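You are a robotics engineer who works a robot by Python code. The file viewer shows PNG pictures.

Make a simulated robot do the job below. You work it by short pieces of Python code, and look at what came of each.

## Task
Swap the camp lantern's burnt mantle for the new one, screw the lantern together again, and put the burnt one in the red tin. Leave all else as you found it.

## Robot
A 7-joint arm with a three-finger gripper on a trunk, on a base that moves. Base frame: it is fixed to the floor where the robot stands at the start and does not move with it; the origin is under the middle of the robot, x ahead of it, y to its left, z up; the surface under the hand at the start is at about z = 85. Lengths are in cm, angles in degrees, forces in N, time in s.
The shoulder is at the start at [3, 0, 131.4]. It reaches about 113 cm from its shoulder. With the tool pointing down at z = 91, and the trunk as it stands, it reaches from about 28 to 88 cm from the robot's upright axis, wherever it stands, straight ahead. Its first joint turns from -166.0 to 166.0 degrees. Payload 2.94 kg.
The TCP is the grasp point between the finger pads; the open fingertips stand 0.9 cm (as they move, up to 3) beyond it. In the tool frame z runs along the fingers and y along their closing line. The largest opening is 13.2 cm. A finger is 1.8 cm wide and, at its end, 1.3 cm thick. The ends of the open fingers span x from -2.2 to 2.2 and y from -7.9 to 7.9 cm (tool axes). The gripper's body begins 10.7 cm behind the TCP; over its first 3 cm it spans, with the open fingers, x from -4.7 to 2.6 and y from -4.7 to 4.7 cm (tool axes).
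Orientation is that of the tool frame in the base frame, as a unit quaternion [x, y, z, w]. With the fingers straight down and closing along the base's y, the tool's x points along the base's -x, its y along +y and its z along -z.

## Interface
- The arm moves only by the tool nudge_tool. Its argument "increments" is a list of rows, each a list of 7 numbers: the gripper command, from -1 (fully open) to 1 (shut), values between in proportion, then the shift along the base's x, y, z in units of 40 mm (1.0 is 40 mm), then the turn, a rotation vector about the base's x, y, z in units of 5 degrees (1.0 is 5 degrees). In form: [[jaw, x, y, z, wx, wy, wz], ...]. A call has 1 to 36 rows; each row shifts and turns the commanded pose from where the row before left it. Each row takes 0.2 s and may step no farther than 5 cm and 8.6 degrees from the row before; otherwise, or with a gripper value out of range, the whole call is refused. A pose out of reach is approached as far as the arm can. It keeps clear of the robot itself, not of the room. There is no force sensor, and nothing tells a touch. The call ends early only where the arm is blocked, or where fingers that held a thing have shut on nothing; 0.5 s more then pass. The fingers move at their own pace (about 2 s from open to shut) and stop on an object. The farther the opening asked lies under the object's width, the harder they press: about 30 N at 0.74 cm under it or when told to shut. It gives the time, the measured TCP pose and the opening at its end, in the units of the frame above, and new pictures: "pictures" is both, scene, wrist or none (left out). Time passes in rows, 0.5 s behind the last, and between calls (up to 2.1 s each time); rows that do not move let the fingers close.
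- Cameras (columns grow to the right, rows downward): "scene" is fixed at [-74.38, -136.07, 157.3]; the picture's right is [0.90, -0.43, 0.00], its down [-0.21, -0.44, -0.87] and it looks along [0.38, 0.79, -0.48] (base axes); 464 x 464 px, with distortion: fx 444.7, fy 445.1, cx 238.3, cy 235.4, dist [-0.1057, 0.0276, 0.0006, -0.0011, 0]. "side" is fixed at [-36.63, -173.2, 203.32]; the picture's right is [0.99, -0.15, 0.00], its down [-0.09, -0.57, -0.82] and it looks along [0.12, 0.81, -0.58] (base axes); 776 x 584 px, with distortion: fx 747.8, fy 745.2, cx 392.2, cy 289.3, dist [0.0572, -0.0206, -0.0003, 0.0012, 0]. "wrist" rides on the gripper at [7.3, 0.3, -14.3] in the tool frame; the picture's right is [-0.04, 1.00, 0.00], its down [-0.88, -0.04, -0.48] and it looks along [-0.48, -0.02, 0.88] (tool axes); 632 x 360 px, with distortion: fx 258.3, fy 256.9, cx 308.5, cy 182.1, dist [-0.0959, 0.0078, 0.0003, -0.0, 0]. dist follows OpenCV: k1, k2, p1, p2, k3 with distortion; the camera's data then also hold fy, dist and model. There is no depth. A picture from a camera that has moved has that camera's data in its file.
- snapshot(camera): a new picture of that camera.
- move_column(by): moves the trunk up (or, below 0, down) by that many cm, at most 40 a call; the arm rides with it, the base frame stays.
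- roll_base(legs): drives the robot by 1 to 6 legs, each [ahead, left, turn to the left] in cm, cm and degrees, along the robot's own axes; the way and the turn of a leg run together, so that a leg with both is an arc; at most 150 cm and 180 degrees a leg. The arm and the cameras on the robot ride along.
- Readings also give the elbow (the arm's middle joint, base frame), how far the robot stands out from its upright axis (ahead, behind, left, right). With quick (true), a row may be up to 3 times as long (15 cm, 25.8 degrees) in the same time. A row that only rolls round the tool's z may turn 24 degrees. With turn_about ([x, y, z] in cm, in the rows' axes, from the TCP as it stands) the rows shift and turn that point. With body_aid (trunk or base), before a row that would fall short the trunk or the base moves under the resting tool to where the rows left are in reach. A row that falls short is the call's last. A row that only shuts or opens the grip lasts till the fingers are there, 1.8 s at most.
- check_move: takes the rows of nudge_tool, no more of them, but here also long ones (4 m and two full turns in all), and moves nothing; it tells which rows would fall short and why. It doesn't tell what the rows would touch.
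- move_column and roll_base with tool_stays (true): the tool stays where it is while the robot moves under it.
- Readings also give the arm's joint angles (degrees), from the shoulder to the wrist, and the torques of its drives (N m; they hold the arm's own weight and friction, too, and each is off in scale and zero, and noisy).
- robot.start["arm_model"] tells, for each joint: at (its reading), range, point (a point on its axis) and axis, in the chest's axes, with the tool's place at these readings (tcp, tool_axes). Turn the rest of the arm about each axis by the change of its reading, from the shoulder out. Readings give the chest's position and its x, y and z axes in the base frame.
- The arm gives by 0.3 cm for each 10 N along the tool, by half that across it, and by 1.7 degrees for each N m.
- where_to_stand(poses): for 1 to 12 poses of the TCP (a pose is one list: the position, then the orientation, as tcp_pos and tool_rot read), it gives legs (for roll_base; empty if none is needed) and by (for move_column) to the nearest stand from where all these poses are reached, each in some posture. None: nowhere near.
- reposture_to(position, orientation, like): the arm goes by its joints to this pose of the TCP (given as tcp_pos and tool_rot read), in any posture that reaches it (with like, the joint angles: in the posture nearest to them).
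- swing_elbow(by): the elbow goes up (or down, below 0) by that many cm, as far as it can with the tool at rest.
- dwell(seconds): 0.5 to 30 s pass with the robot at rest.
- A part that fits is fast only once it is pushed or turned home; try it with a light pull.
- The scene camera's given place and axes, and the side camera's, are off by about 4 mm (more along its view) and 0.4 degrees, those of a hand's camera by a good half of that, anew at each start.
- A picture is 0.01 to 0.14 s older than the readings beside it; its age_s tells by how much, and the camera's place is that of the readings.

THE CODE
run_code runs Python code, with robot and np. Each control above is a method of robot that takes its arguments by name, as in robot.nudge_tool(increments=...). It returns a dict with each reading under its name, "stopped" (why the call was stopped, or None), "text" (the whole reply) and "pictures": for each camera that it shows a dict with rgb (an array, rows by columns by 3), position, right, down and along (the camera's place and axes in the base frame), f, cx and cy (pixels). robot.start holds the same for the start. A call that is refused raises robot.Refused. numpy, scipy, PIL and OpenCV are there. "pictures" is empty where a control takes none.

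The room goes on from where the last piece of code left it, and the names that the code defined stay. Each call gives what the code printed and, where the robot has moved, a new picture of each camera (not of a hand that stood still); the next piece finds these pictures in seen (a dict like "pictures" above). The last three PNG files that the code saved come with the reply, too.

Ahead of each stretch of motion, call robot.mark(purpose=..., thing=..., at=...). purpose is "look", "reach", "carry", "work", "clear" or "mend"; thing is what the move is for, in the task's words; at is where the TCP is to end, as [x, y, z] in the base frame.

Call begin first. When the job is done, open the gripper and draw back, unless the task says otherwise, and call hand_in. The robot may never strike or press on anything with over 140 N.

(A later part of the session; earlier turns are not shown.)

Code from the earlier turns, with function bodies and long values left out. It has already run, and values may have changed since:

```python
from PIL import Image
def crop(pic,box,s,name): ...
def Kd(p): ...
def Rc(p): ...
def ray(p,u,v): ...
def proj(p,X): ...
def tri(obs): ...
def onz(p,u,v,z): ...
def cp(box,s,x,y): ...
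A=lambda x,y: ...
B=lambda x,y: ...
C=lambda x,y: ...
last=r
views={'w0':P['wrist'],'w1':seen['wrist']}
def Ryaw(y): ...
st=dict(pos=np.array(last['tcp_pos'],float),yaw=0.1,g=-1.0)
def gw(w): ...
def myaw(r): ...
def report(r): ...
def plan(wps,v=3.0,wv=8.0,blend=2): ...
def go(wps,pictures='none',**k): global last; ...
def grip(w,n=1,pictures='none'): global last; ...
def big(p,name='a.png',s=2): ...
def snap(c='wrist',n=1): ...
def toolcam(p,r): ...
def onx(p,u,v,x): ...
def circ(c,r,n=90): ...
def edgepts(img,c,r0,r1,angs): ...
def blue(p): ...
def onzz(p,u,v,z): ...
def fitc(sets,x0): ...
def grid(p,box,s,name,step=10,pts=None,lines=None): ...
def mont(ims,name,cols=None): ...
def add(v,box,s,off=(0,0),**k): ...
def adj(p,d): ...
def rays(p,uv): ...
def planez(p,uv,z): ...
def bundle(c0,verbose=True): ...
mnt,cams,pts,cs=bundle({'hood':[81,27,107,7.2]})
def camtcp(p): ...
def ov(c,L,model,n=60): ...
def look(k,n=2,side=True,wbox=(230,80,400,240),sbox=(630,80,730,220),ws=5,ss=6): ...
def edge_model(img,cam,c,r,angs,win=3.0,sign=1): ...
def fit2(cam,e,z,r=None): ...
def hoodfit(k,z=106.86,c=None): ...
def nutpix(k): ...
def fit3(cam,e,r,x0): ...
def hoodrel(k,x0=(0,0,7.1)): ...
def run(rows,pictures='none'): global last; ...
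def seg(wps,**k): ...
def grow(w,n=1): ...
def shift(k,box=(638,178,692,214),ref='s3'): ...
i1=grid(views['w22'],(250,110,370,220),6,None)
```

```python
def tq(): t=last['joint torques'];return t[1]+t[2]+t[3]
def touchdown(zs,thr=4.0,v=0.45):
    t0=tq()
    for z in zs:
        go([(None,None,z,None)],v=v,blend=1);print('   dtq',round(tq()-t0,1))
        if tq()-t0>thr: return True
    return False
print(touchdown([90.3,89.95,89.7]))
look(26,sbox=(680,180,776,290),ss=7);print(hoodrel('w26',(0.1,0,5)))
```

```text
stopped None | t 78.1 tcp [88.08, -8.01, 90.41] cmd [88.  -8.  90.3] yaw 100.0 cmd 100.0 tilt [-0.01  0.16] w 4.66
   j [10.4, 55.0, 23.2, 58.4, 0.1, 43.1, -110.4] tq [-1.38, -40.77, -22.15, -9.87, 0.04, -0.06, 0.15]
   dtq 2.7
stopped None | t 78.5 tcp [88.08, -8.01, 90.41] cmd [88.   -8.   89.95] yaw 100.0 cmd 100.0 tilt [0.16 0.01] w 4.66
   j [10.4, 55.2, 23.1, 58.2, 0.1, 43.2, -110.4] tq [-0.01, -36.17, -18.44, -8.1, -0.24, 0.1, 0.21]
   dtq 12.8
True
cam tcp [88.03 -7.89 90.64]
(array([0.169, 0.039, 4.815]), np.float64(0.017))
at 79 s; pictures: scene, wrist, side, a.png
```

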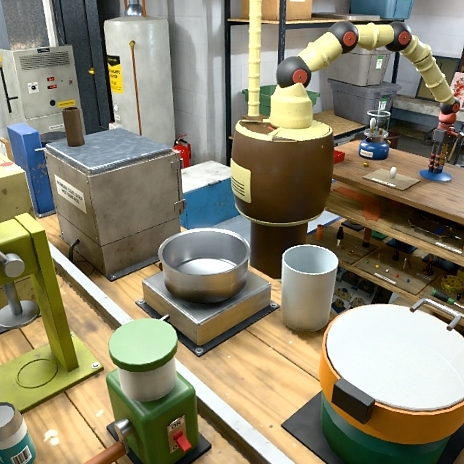

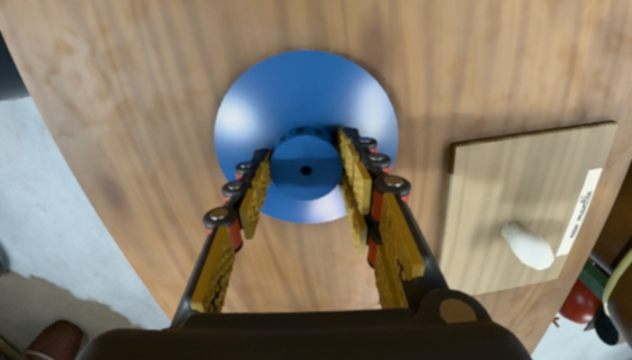

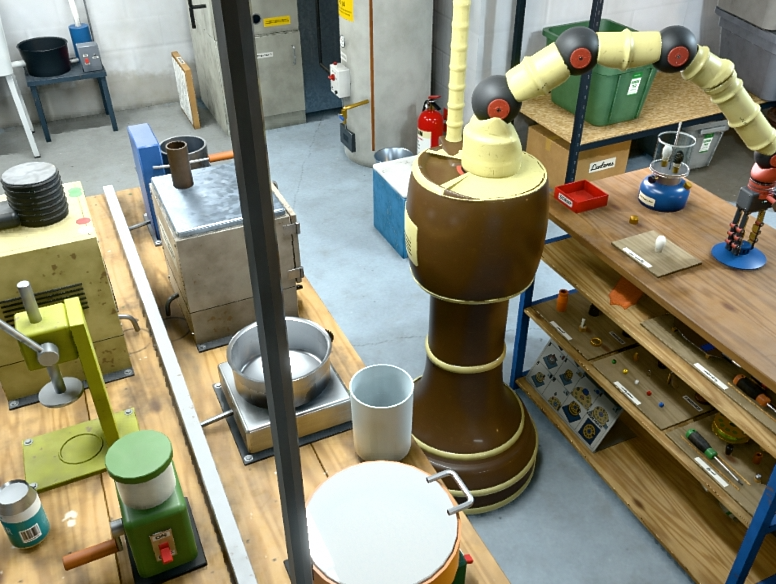

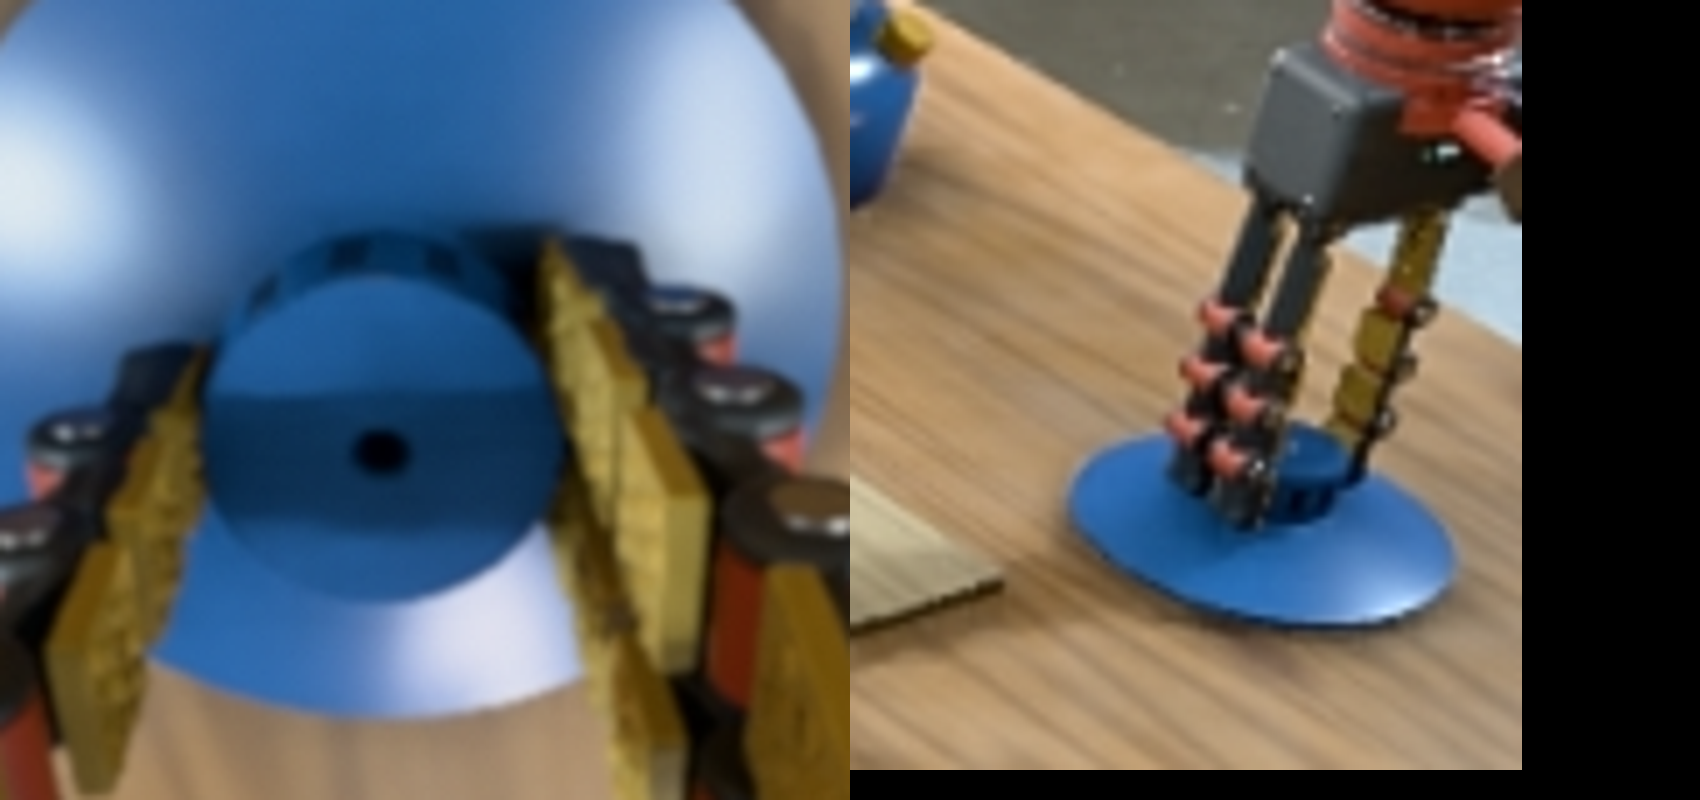

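```python
HOOD=(88,-8,90.5,100)
robot.mark(purpose="clear",thing="the lantern's hood",at=[88,-8,96])
run(seg([(None,None,90.45,None)],blend=1)+grow(6.4)+seg([(None,None,96,None,7.5)],v=2.5))
look(27,sbox=(680,180,776,290));print(hoodrel('w27',(0.1,0,10.4)))
robot.mark(purpose="reach",thing="the lantern's glass globe",at=[81.38,26.98,105])
go([(87,-3,110,None,11),(83.5,15,118,None,13.2),(81.38,26.98,116,None,13.2)],v=3.8)
look(28,wbox=(220,50,400,210),ws=6)
```

```text
stopped None | t 80.8 tcp [88.11, -7.89, 96.07] cmd [88. -8. 96.] yaw 100.0 cmd 100.0 tilt [0.07 0.09] w 7.52
   j [10.3, 49.7, 22.7, 61.3, -0.1, 46.0, -110.2] tq [-0.85, -40.6, -22.52, -9.97, -0.01, 0.08, 0.09]
cam tcp [88.09 -7.85 96.34]
(array([ 0.233,  0.109, 10.491]), np.float64(0.025))
stopped None | t 84.8 tcp [81.28, 27.0, 115.89] cmd [ 81.38  26.98 116.  ] yaw 99.7 cmd 100.0 tilt [0.06 0.25] w 13.19
   j [-18.5, 29.9, 20.7, 72.0, -0.1, 57.3, -81.1] tq [-0.5, -35.96, -22.05, -11.38, 0.07, 0.2, 0.05]
cam tcp [ 81.33  27.17 116.11]
at 85 s; pictures: scene, wrist, side
```

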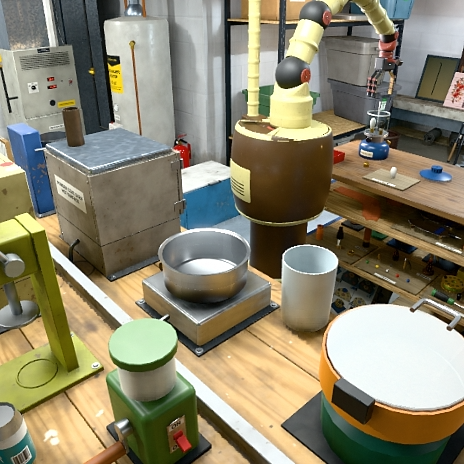

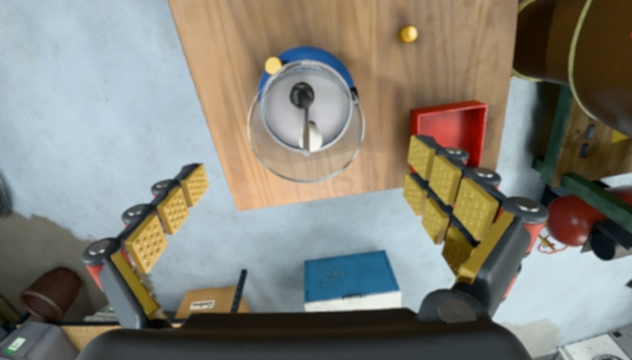

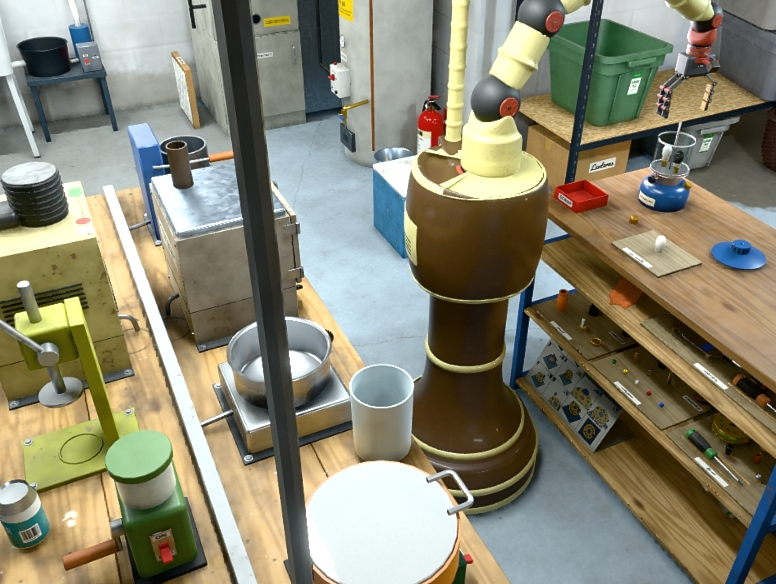

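```python
L=np.array([81.38,27.0])
model=[(106.6,5.25),(96.9,5.8),(96.3,5.25),(112,0.3)]
mont([grid(views['w28'],(235,40,380,195),7,None,pts=ov(cams['w28'],L,model,40)),grid(views['s28'],(640,112,705,190),12,None,pts=ov(cams['s28'],L,model,40))],'d.png')
mont([grid(views['w28'],(270,65,345,165),10,None),grid(views['s28'],(648,135,692,183),20,None)],'e.png')
mont([grid(views['w25'],(485,200,565,280),8,None),grid(views['w26'],(485,200,565,280),8,None),grid(views['s28'],(648,228,674,258),20,None)],'f.png')
```

```text
at 85 s; pictures: e.png, f.png
```

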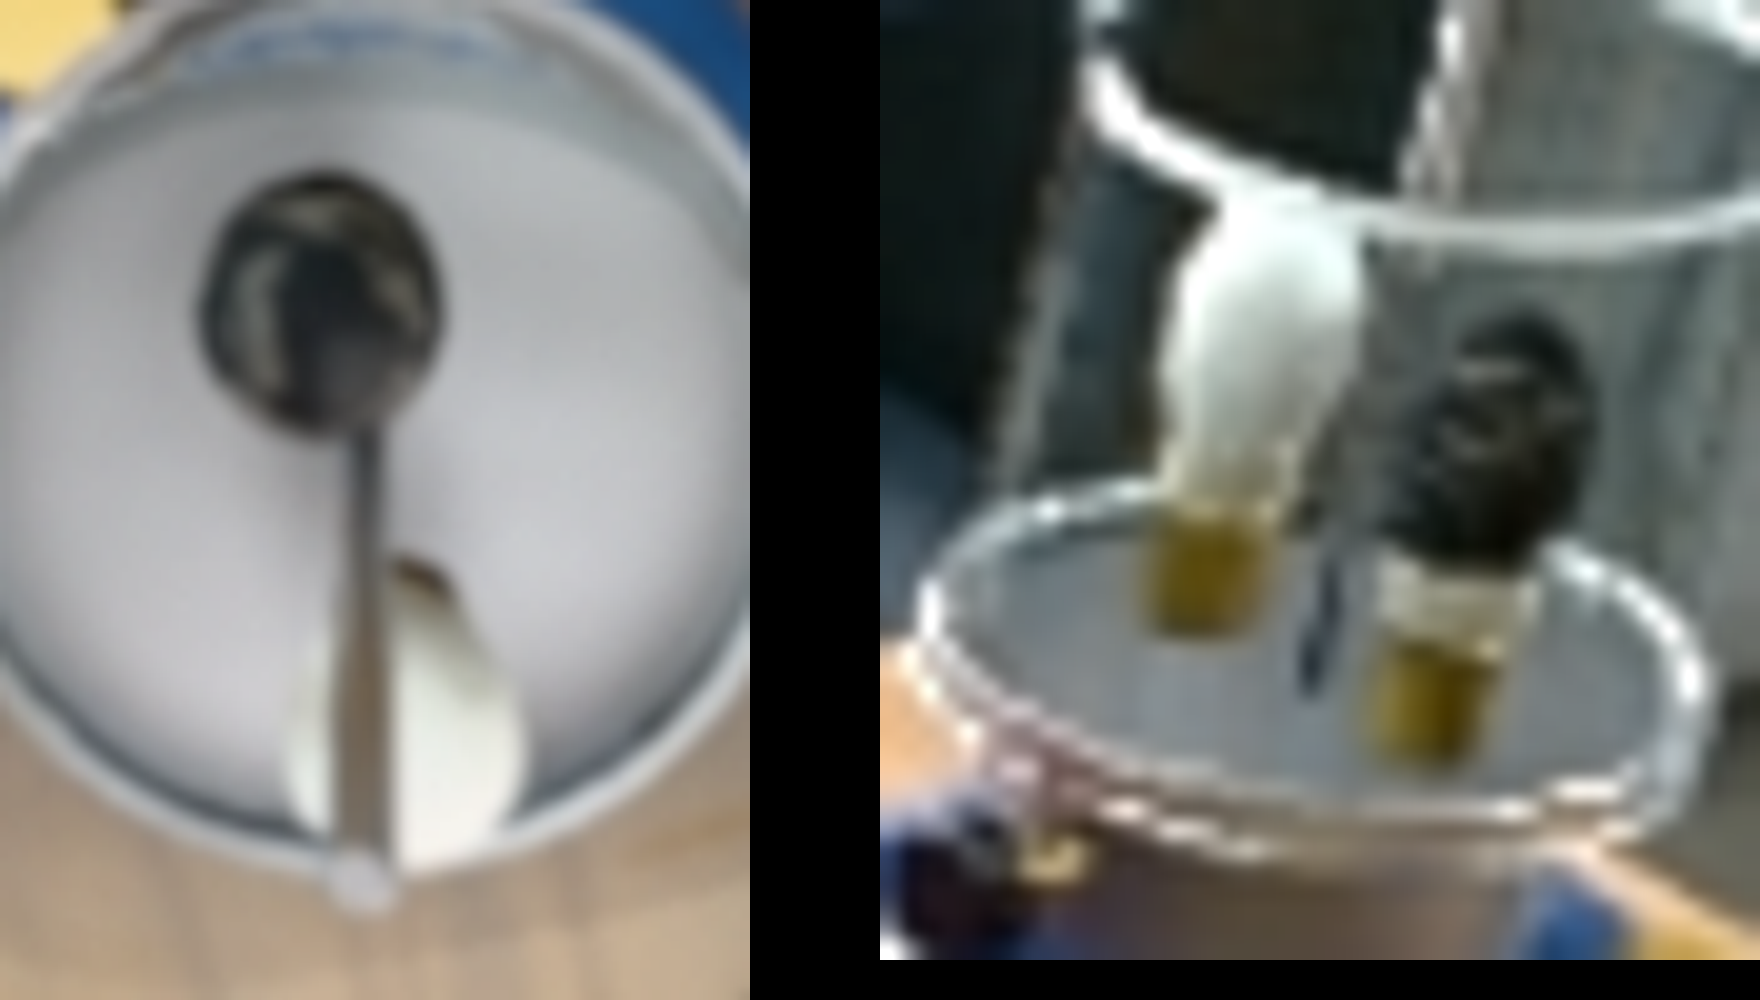

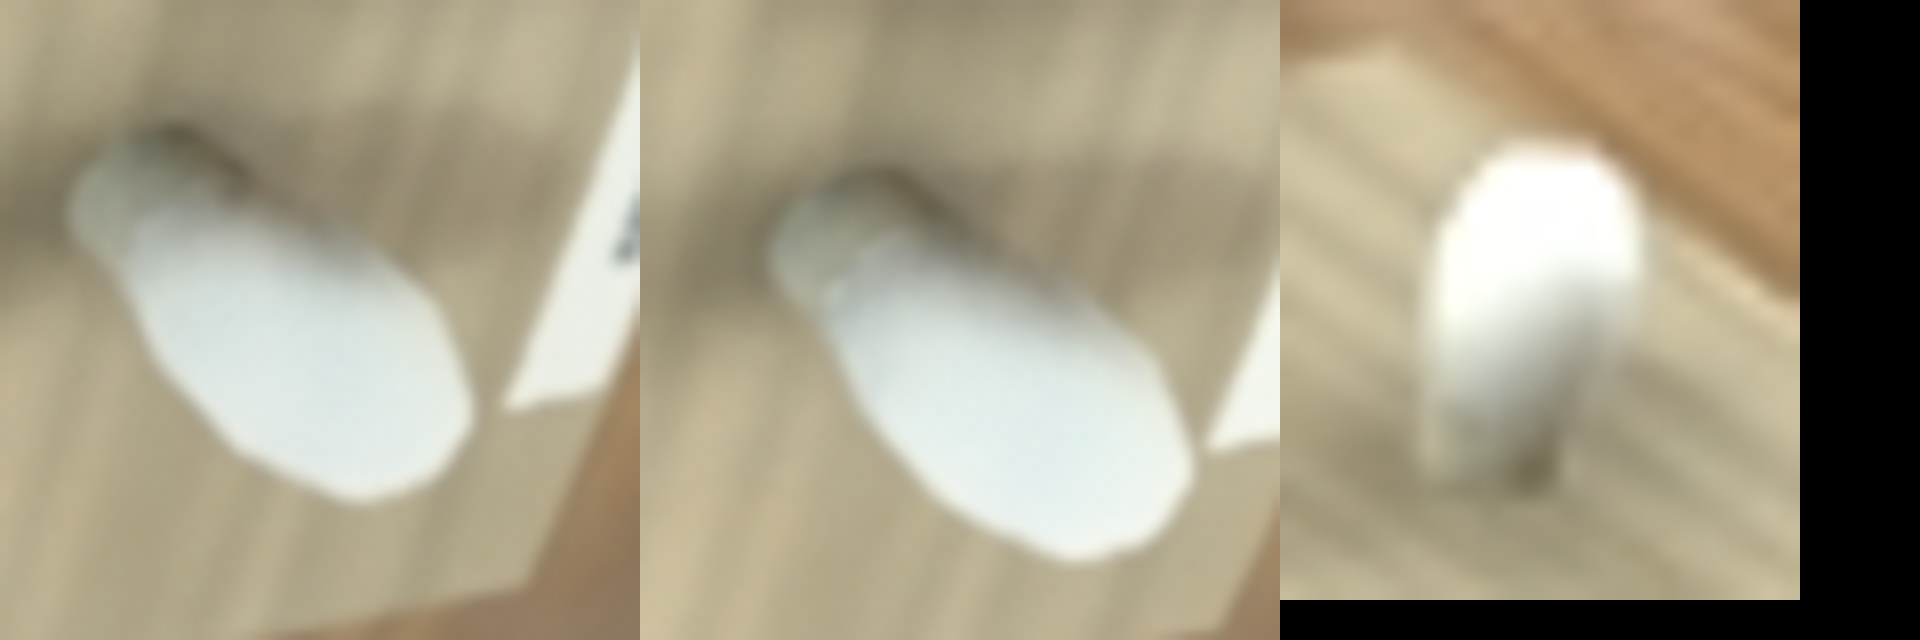

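View /workdir/runs/start0/d.png

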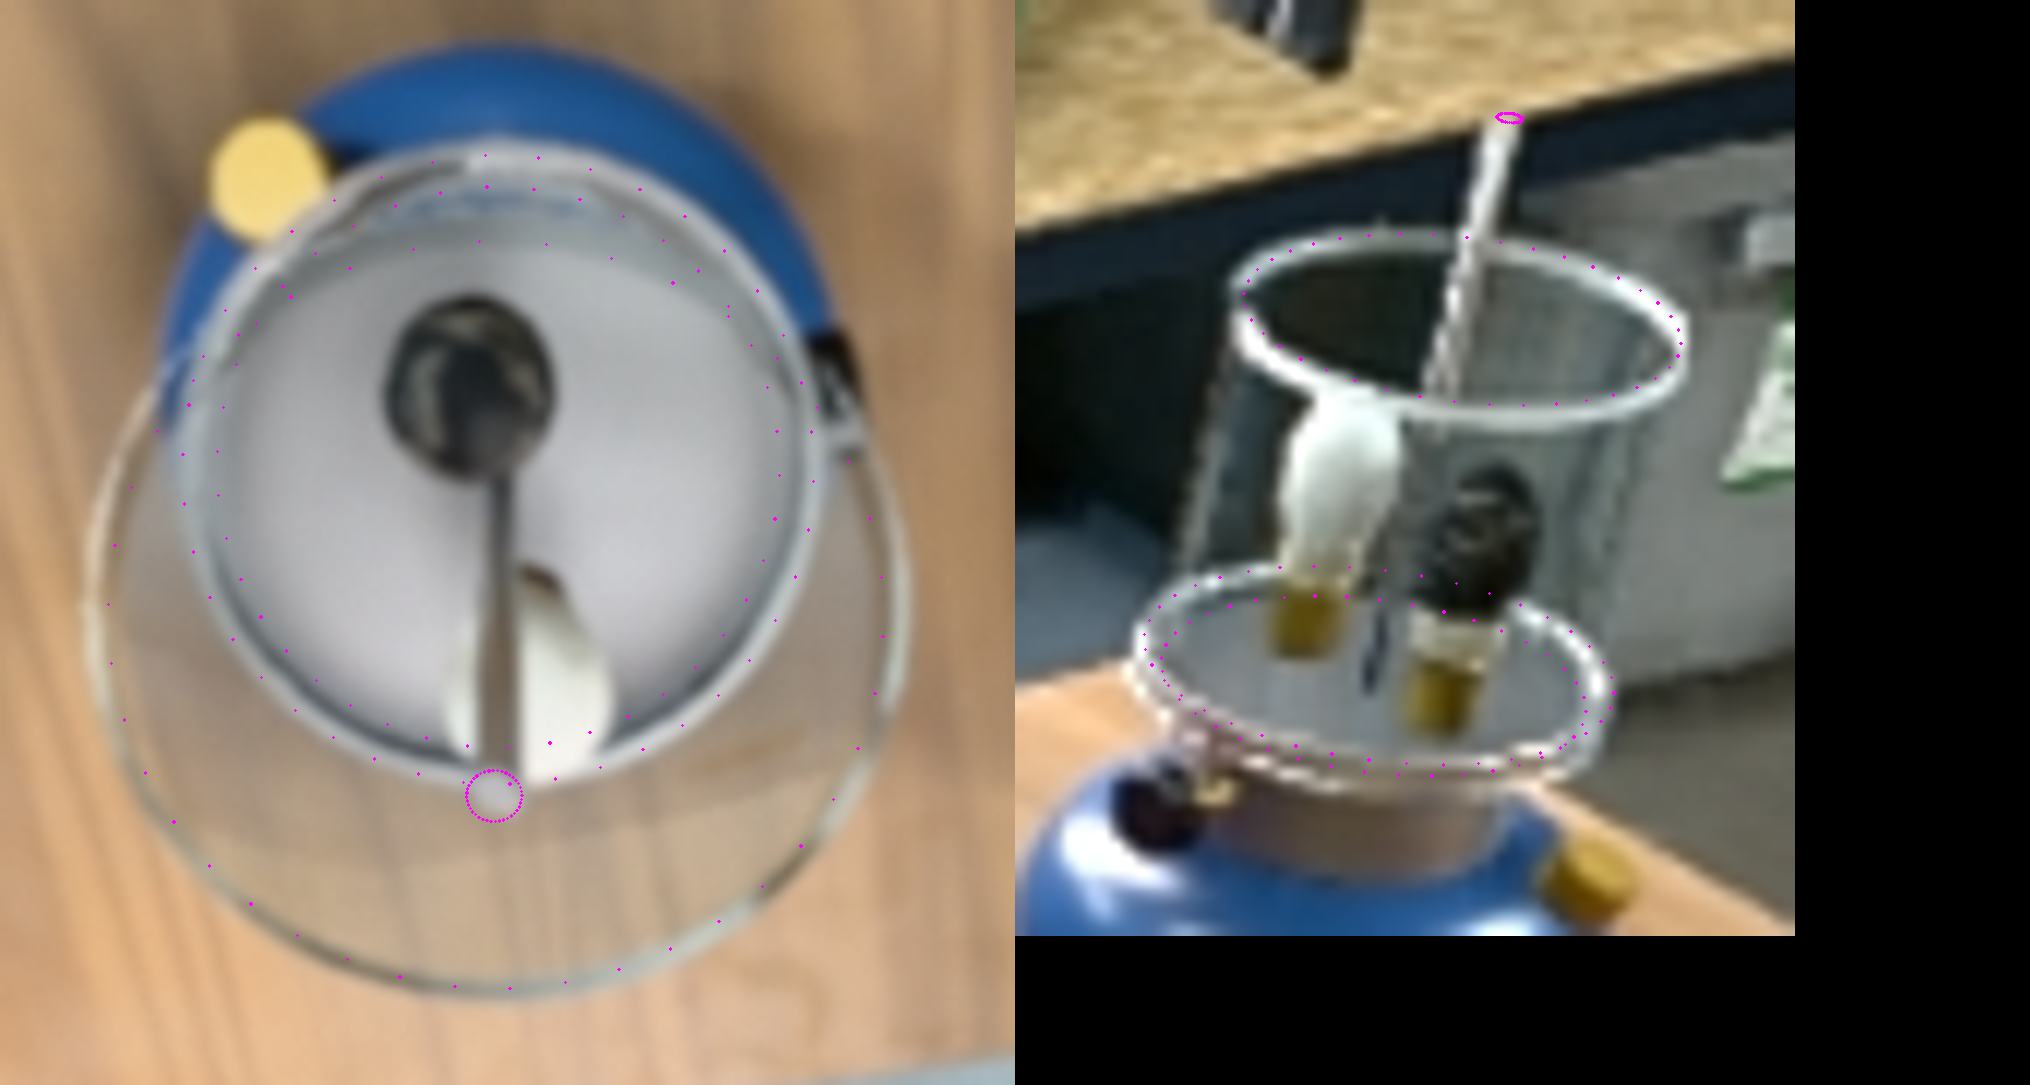

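```python
go([(81.38,26.98,109,None),(81.38,26.98,103.8,None,None,1.5)],v=2.5)
look(29,wbox=(170,60,450,330),ws=4);i1=Image.open('a.png').copy();i1.save('b.png')
run(seg([(None,None,None,None,11.5)],blend=1)+grow(10.65,2))
look(30,wbox=(170,60,450,330),ws=4)
```

```text
stopped None | t 86.8 tcp [81.39, 27.13, 103.83] cmd [ 81.38  26.98 103.8 ] yaw 99.7 cmd 100.0 tilt [0.06 0.25] w 13.19
   j [-18.5, 37.0, 25.1, 71.0, -0.1, 46.8, -81.0] tq [-0.39, -36.88, -21.48, -10.53, -0.01, 0.11, -0.01]
cam tcp [ 81.41  27.23 103.91]
stopped None | t 88.3 tcp [81.42, 27.1, 103.84] cmd [ 81.38  26.98 103.8 ] yaw 99.7 cmd 100.0 tilt [ 0.18 -0.15] w 10.8
   j [-18.4, 36.9, 25.1, 71.1, 0.3, 46.6, -81.4] tq [-0.4, -36.63, -21.65, -10.21, 0.03, 0.1, 0.12]
cam tcp [ 81.34  27.15 103.94]
at 88 s; pictures: scene, wrist, side
```

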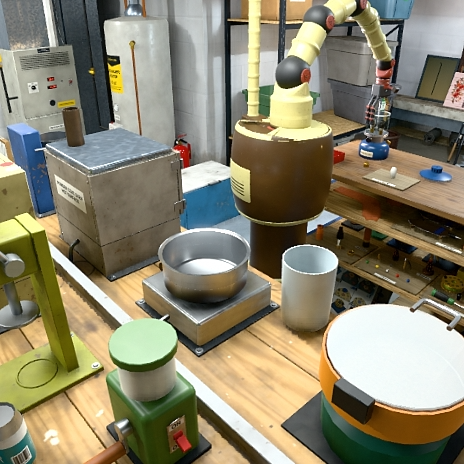

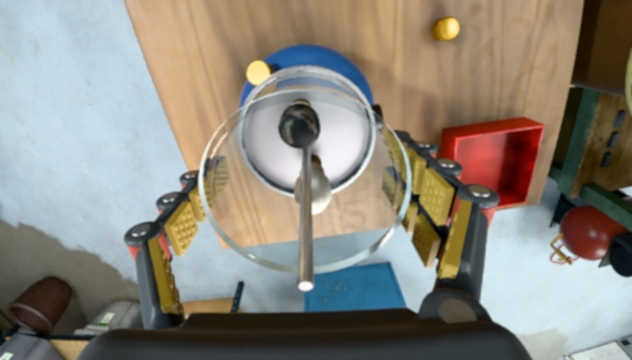

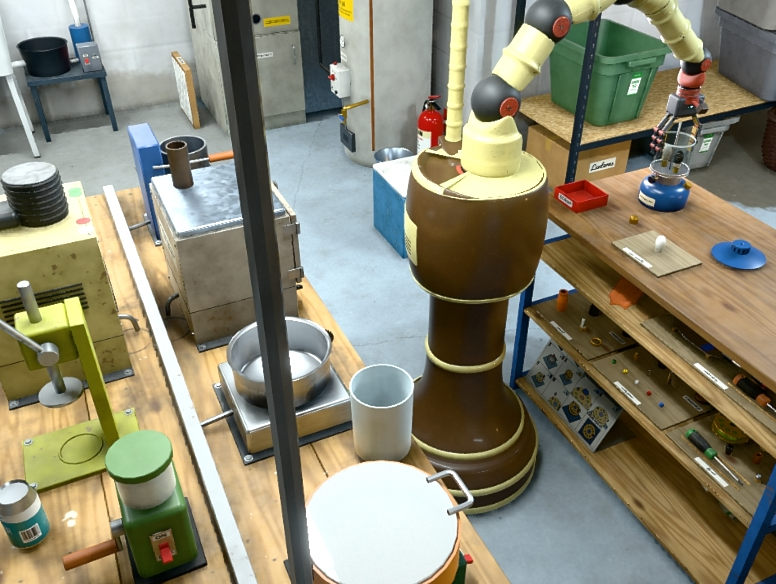

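```python
def mont(ims,name,cols=None):
    cols=cols or len(ims);rows=[ims[i:i+cols] for i in range(0,len(ims),cols)]
    M=Image.new('RGB',(max(sum(i.width for i in r) for r in rows),sum(max(i.height for i in r) for r in rows)));y=0
    for r in rows:
        x=0
        for i in r:M.paste(i,(x,y));x+=i.width
        y+=max(i.height for i in r)
    M.save(name)
run(grow(10.3,1))
look(31,wbox=(170,40,450,310),ws=4);Image.open('a.png').save('b.png')
robot.mark(purpose="carry",thing="the glass globe, to the table",at=[87,9,92.4])
go([(None,None,105.8,None)],v=0.8)
look(32,wbox=(170,40,450,310),ws=4);print(shift('s32'))
```

```text
stopped None | t 89.1 tcp [81.43, 27.17, 103.85] cmd [ 81.38  26.98 103.8 ] yaw 99.7 cmd 100.0 tilt [-0.09  0.07] w 10.8
   j [-18.5, 36.9, 25.1, 71.1, -0.1, 46.6, -81.0] tq [-0.36, -36.65, -22.01, -10.27, 0.02, 0.39, 0.1]
cam tcp [ 81.43  27.2  103.9 ]
stopped None | t 90.4 tcp [81.3, 27.19, 105.84] cmd [ 81.38  26.98 105.8 ] yaw 99.7 cmd 100.0 tilt [-0.09  0.07] w 10.8
   j [-18.5, 35.5, 24.5, 71.5, -0.1, 48.1, -81.1] tq [-2.03, -38.14, -22.33, -10.33, -0.05, 0.11, 0.25]
cam tcp [ 81.39  27.22 105.92]
[-0.13  0.05]
at 90 s; pictures: scene, wrist, side, b.png, a.png
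```

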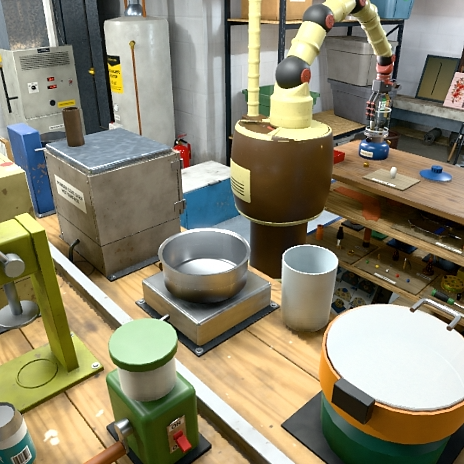

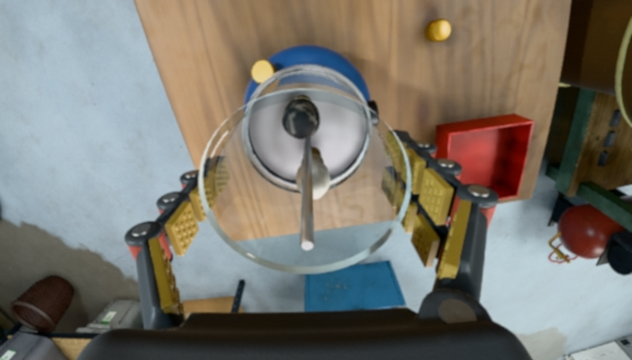

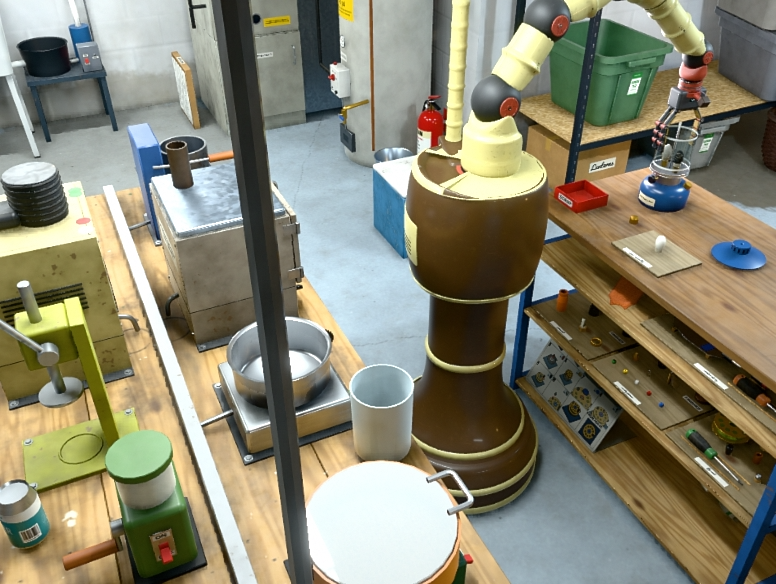

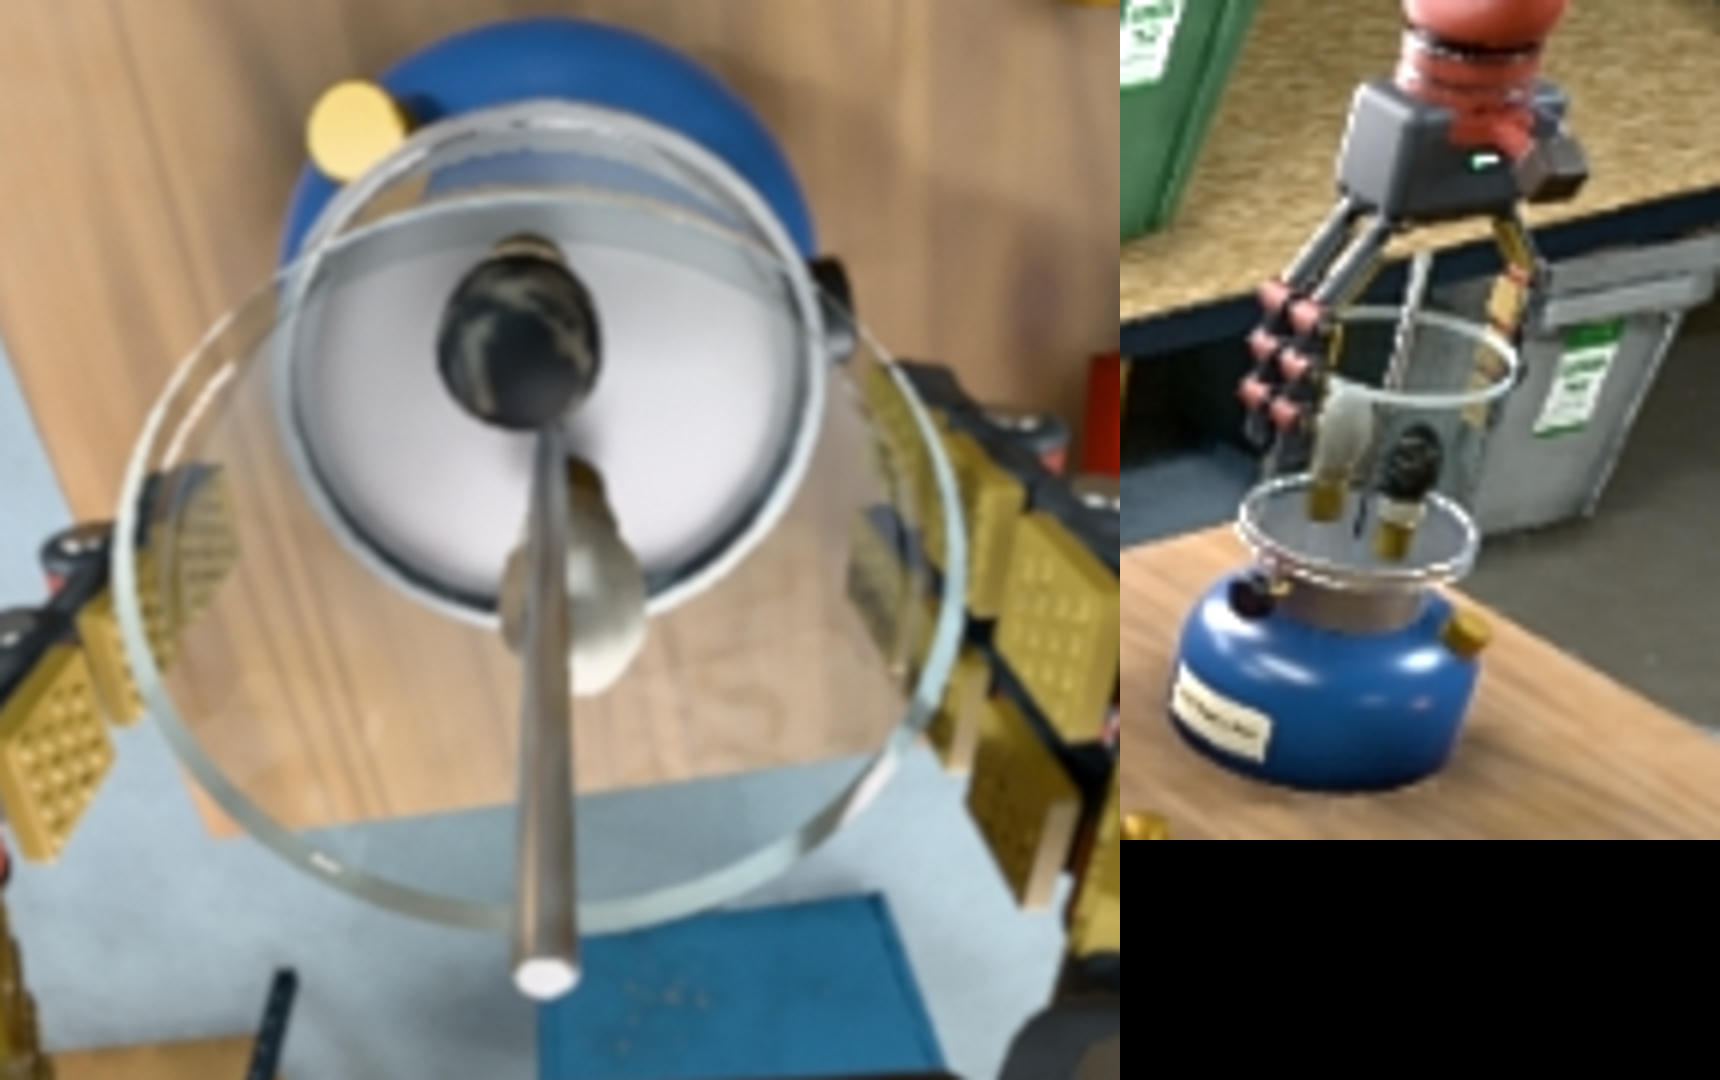

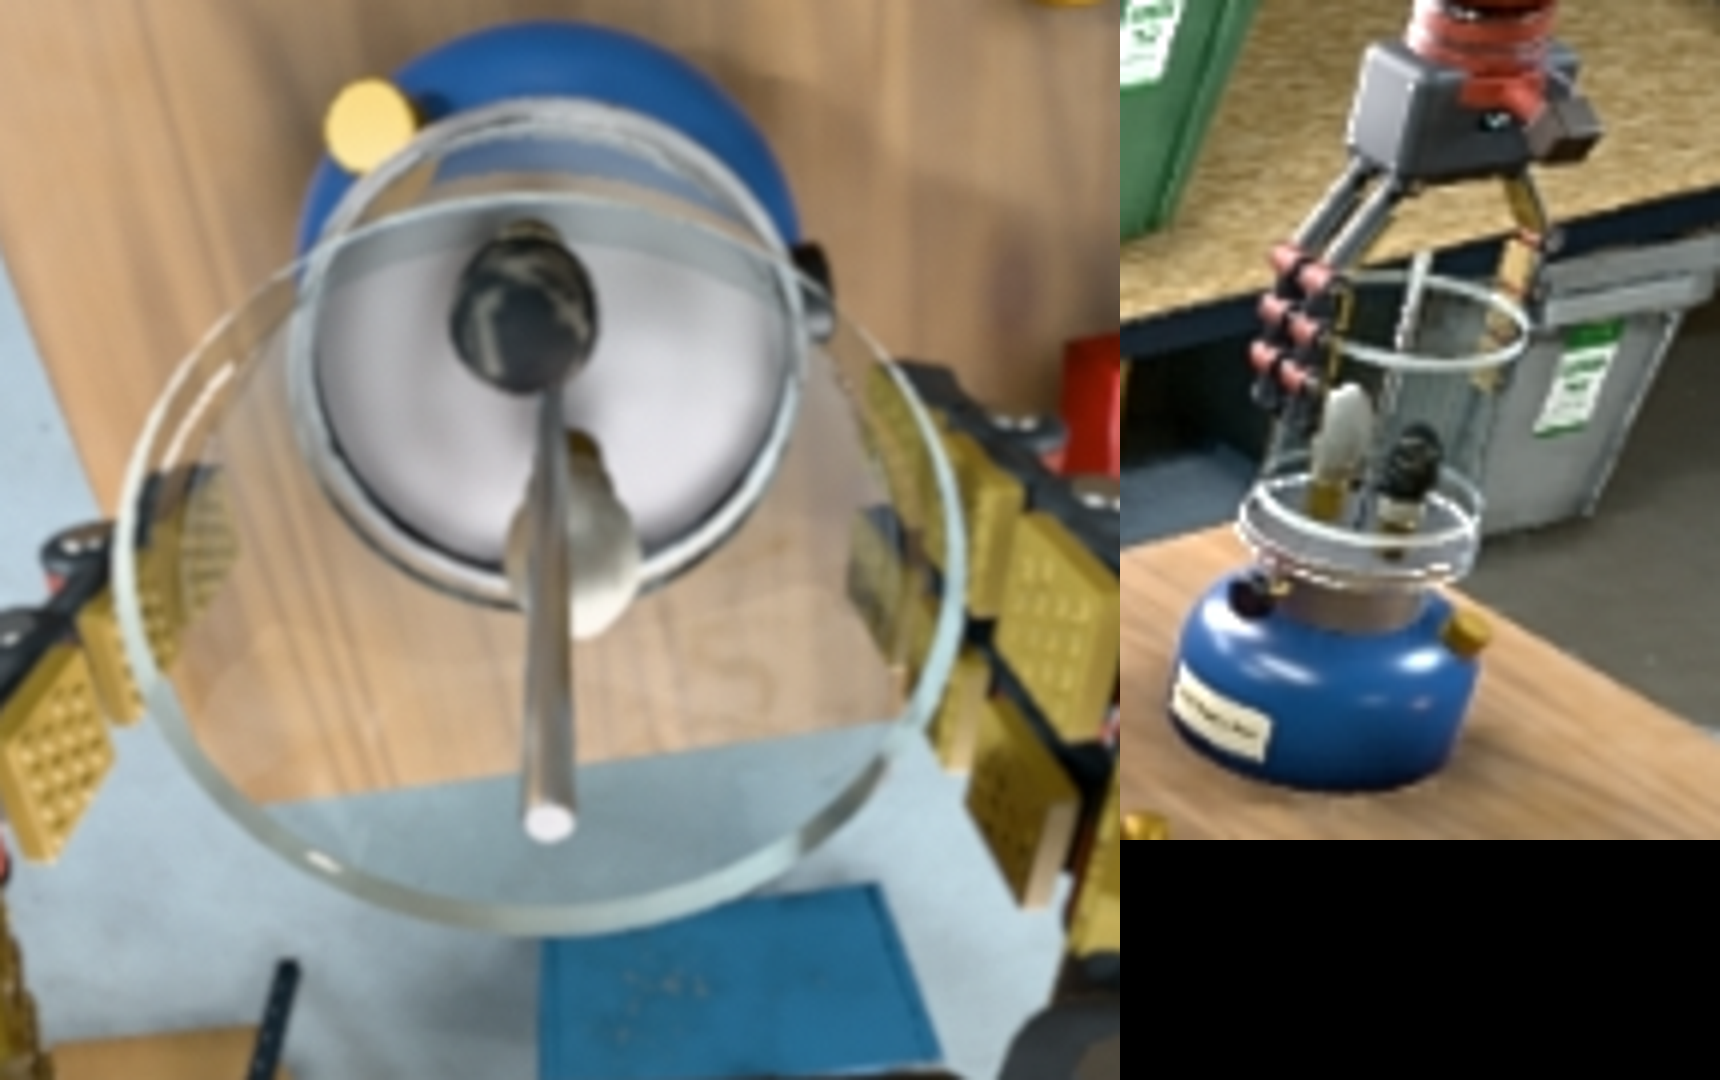

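```python
go([(None,None,113,None,None,1.8),(None,None,122.5,None),(86.5,11,122,None),(87,9,116,None),(87,9,97,None),(87,9,93.3,None,None,1.5)],v=3.2)
look(33,wbox=(170,40,450,310),ws=4,sbox=(670,150,776,260))
print(touchdown([92.6,92.3,92.0,91.7],thr=3.5))
look(34,wbox=(170,40,450,310),ws=4,sbox=(670,150,776,260))
```

```text
stopped None | t 95.5 tcp [87.15, 8.99, 93.27] cmd [87.   9.  93.3] yaw 99.7 cmd 100.0 tilt [0.07 0.09] w 10.8
   j [-3.0, 48.7, 26.0, 62.9, 0.0, 42.1, -96.5] tq [-1.44, -41.0, -22.78, -10.49, -0.02, 0.07, 0.2]
cam tcp [87.22  9.17 93.43]
stopped None | t 96.3 tcp [87.14, 8.93, 92.73] cmd [87.   9.  92.6] yaw 99.7 cmd 100.0 tilt [-0.09  0.07] w 10.8
   j [-3.0, 49.2, 26.1, 62.7, 0.0, 41.6, -96.5] tq [-1.24, -41.88, -22.99, -10.06, 0.09, 0.03, 0.16]
   dtq -0.7
stopped None | t 96.7 tcp [86.98, 9.01, 92.18] cmd [87.   9.  92.3] yaw 99.7 cmd 100.0 tilt [-0.09  0.07] w 10.8
   j [-3.0, 49.4, 26.2, 62.6, 0.0, 41.4, -96.5] tq [-0.93, -40.33, -21.62, -9.96, 0.1, 0.01, 0.16]
   dtq 2.4
stopped None | t 97.2 tcp [87.02, 8.99, 92.17] cmd [87.  9. 92.] yaw 99.7 cmd 100.0 tilt [-0.09  0.07] w 10.8
   j [-3.0, 49.7, 26.1, 62.3, -0.1, 41.6, -96.5] tq [-1.68, -36.91, -19.68, -7.66, 0.34, -0.92, 0.07]
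   dtq 10.0
True
cam tcp [87.17  9.15 92.56]
at 97 s; pictures: scene, wrist, side, a.png
```

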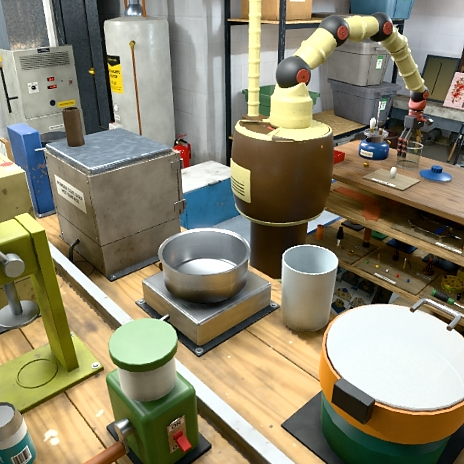

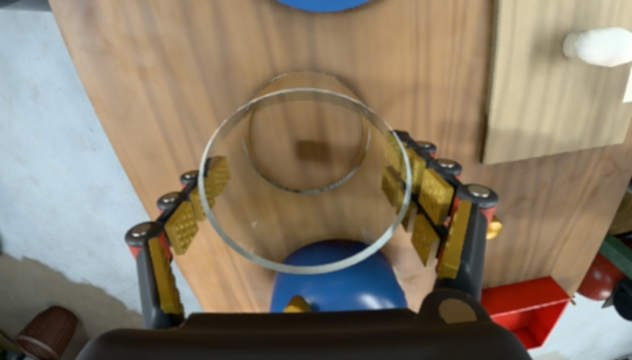

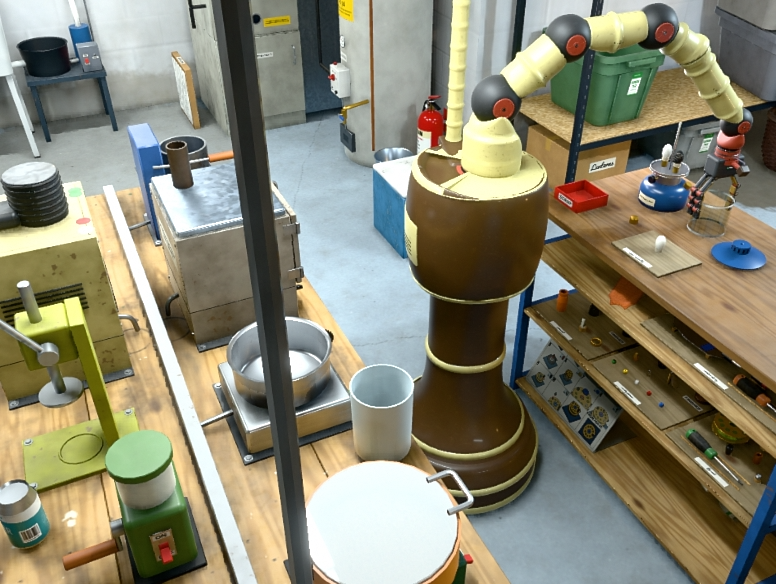

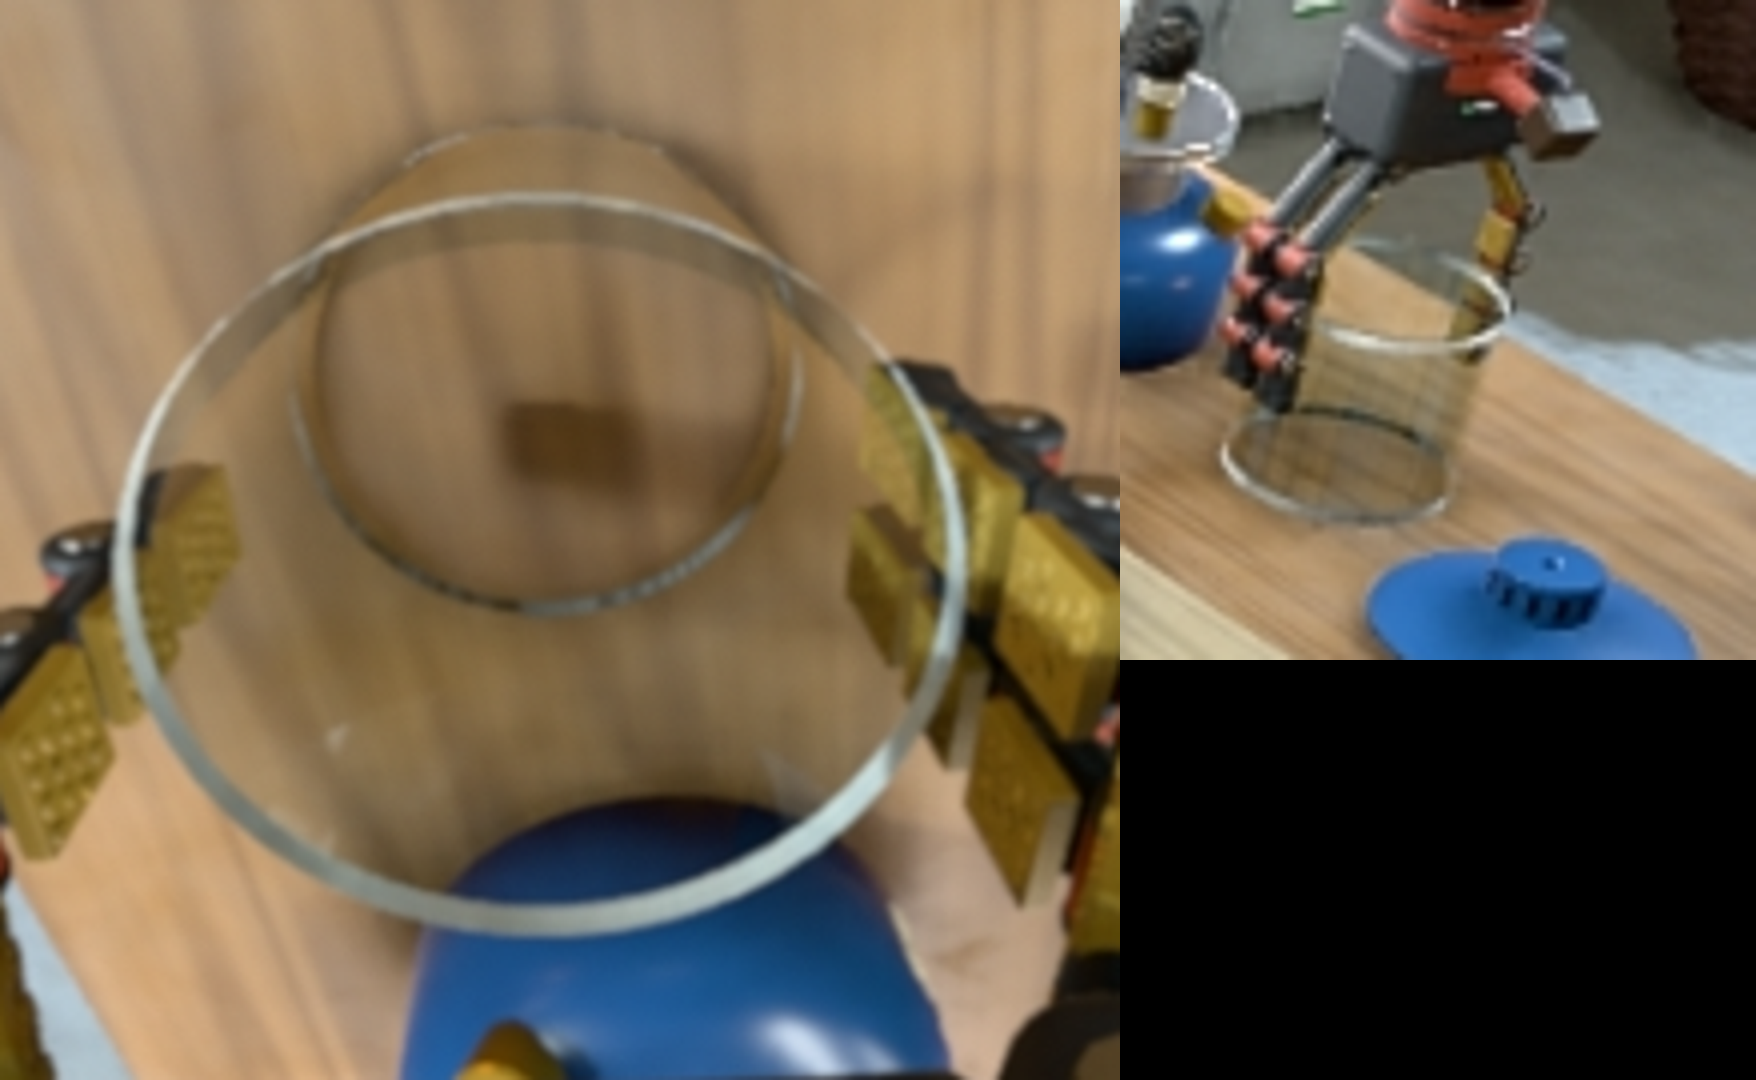

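```python
GLOBE=(87,9,92.35,100)
views['s34']=snap('side',6);cams['s34']=dict(cams['side'],rgb=views['s34']['rgb'])
print('burnt c',tri([(cams['w28'],*cp((270,65),10,322,305)),(cams['w31'],*cp((170,40),4,520,340)),(cams['s28'],*cp((648,135),20,1497-880,445)),(cams['w0'],*C(830,800)[1:])]))
print('rod tip',tri([(cams['w28'],*cp((270,65),10,362,880)),(cams['w31'],*cp((170,40),4,546,977)),(cams['w32'],*cp((170,40),4,549,823)),(cams['w16'],*cp((140,10),6,372,652)),(cams['w21'],*cp((230,80),5,380,510))]))
NM=np.array([66.6,-2.44])
prof=[(0,0.95),(1.2,0.95),(2.3,1.3),(3.6,1.4),(4.8,1.0),(5.4,0.4)]
def ovm(c,xy,z0,prof,n=24): return ov(c,xy,[(z0+z,r) for z,r in prof],n)
mont([grid(views['w26'],(485,205,565,280),8,None,pts=ovm(cams['w26'],NM,85.5,prof)),grid(views['w34'],(552,10,632,85),8,None,pts=ovm(cams['w34'],NM,85.5,prof)),grid(views['s34'],(648,228,674,258),20,None,pts=ovm(cams['s34'],NM,85.5,prof)),
 grid(views['w16'],(440,45,480,80),16,None,pts=ovm(cams['w16'],NM,85.5,prof)),grid(views['w8'],(440,175,480,210),16,None,pts=ovm(cams['w8'],NM,85.5,prof)),grid(views['w34'],(552,10,632,85),8,None)],'a.png',3)
BM=np.array([81.25,24.25])
def ovl(c,z0=98.2): return np.concatenate([ovm(c,BM,z0,prof),ovm(c,2*L-BM,z0,prof),ov(c,BM,[(96.45,0.8)],24),ov(c,2*L-BM,[(96.45,0.8)],24)])
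mont([grid(views['s34'],(648,135,692,183),20,None,pts=ovl(cams['s34'])),grid(views['s34'],(648,135,692,183),20,None)],'b.png')
mont([grid(views['w31'],(265,85,350,225),8,None,pts=ovl(cams['w31'])),grid(views['w28'],(275,70,335,165),12,None,pts=ovl(cams['w28']))],'c.png')
```

```text
burnt c (array([ 82.06,  24.49, 101.23]), [0.05, 0.1, 0.21, 0.21])
rod tip (array([ 81.36,  27.02, 112.05]), [0.1, 0.04, 0.06, 0.22, 0.08])
at 97 s; pictures: a.png, b.png, c.png
```

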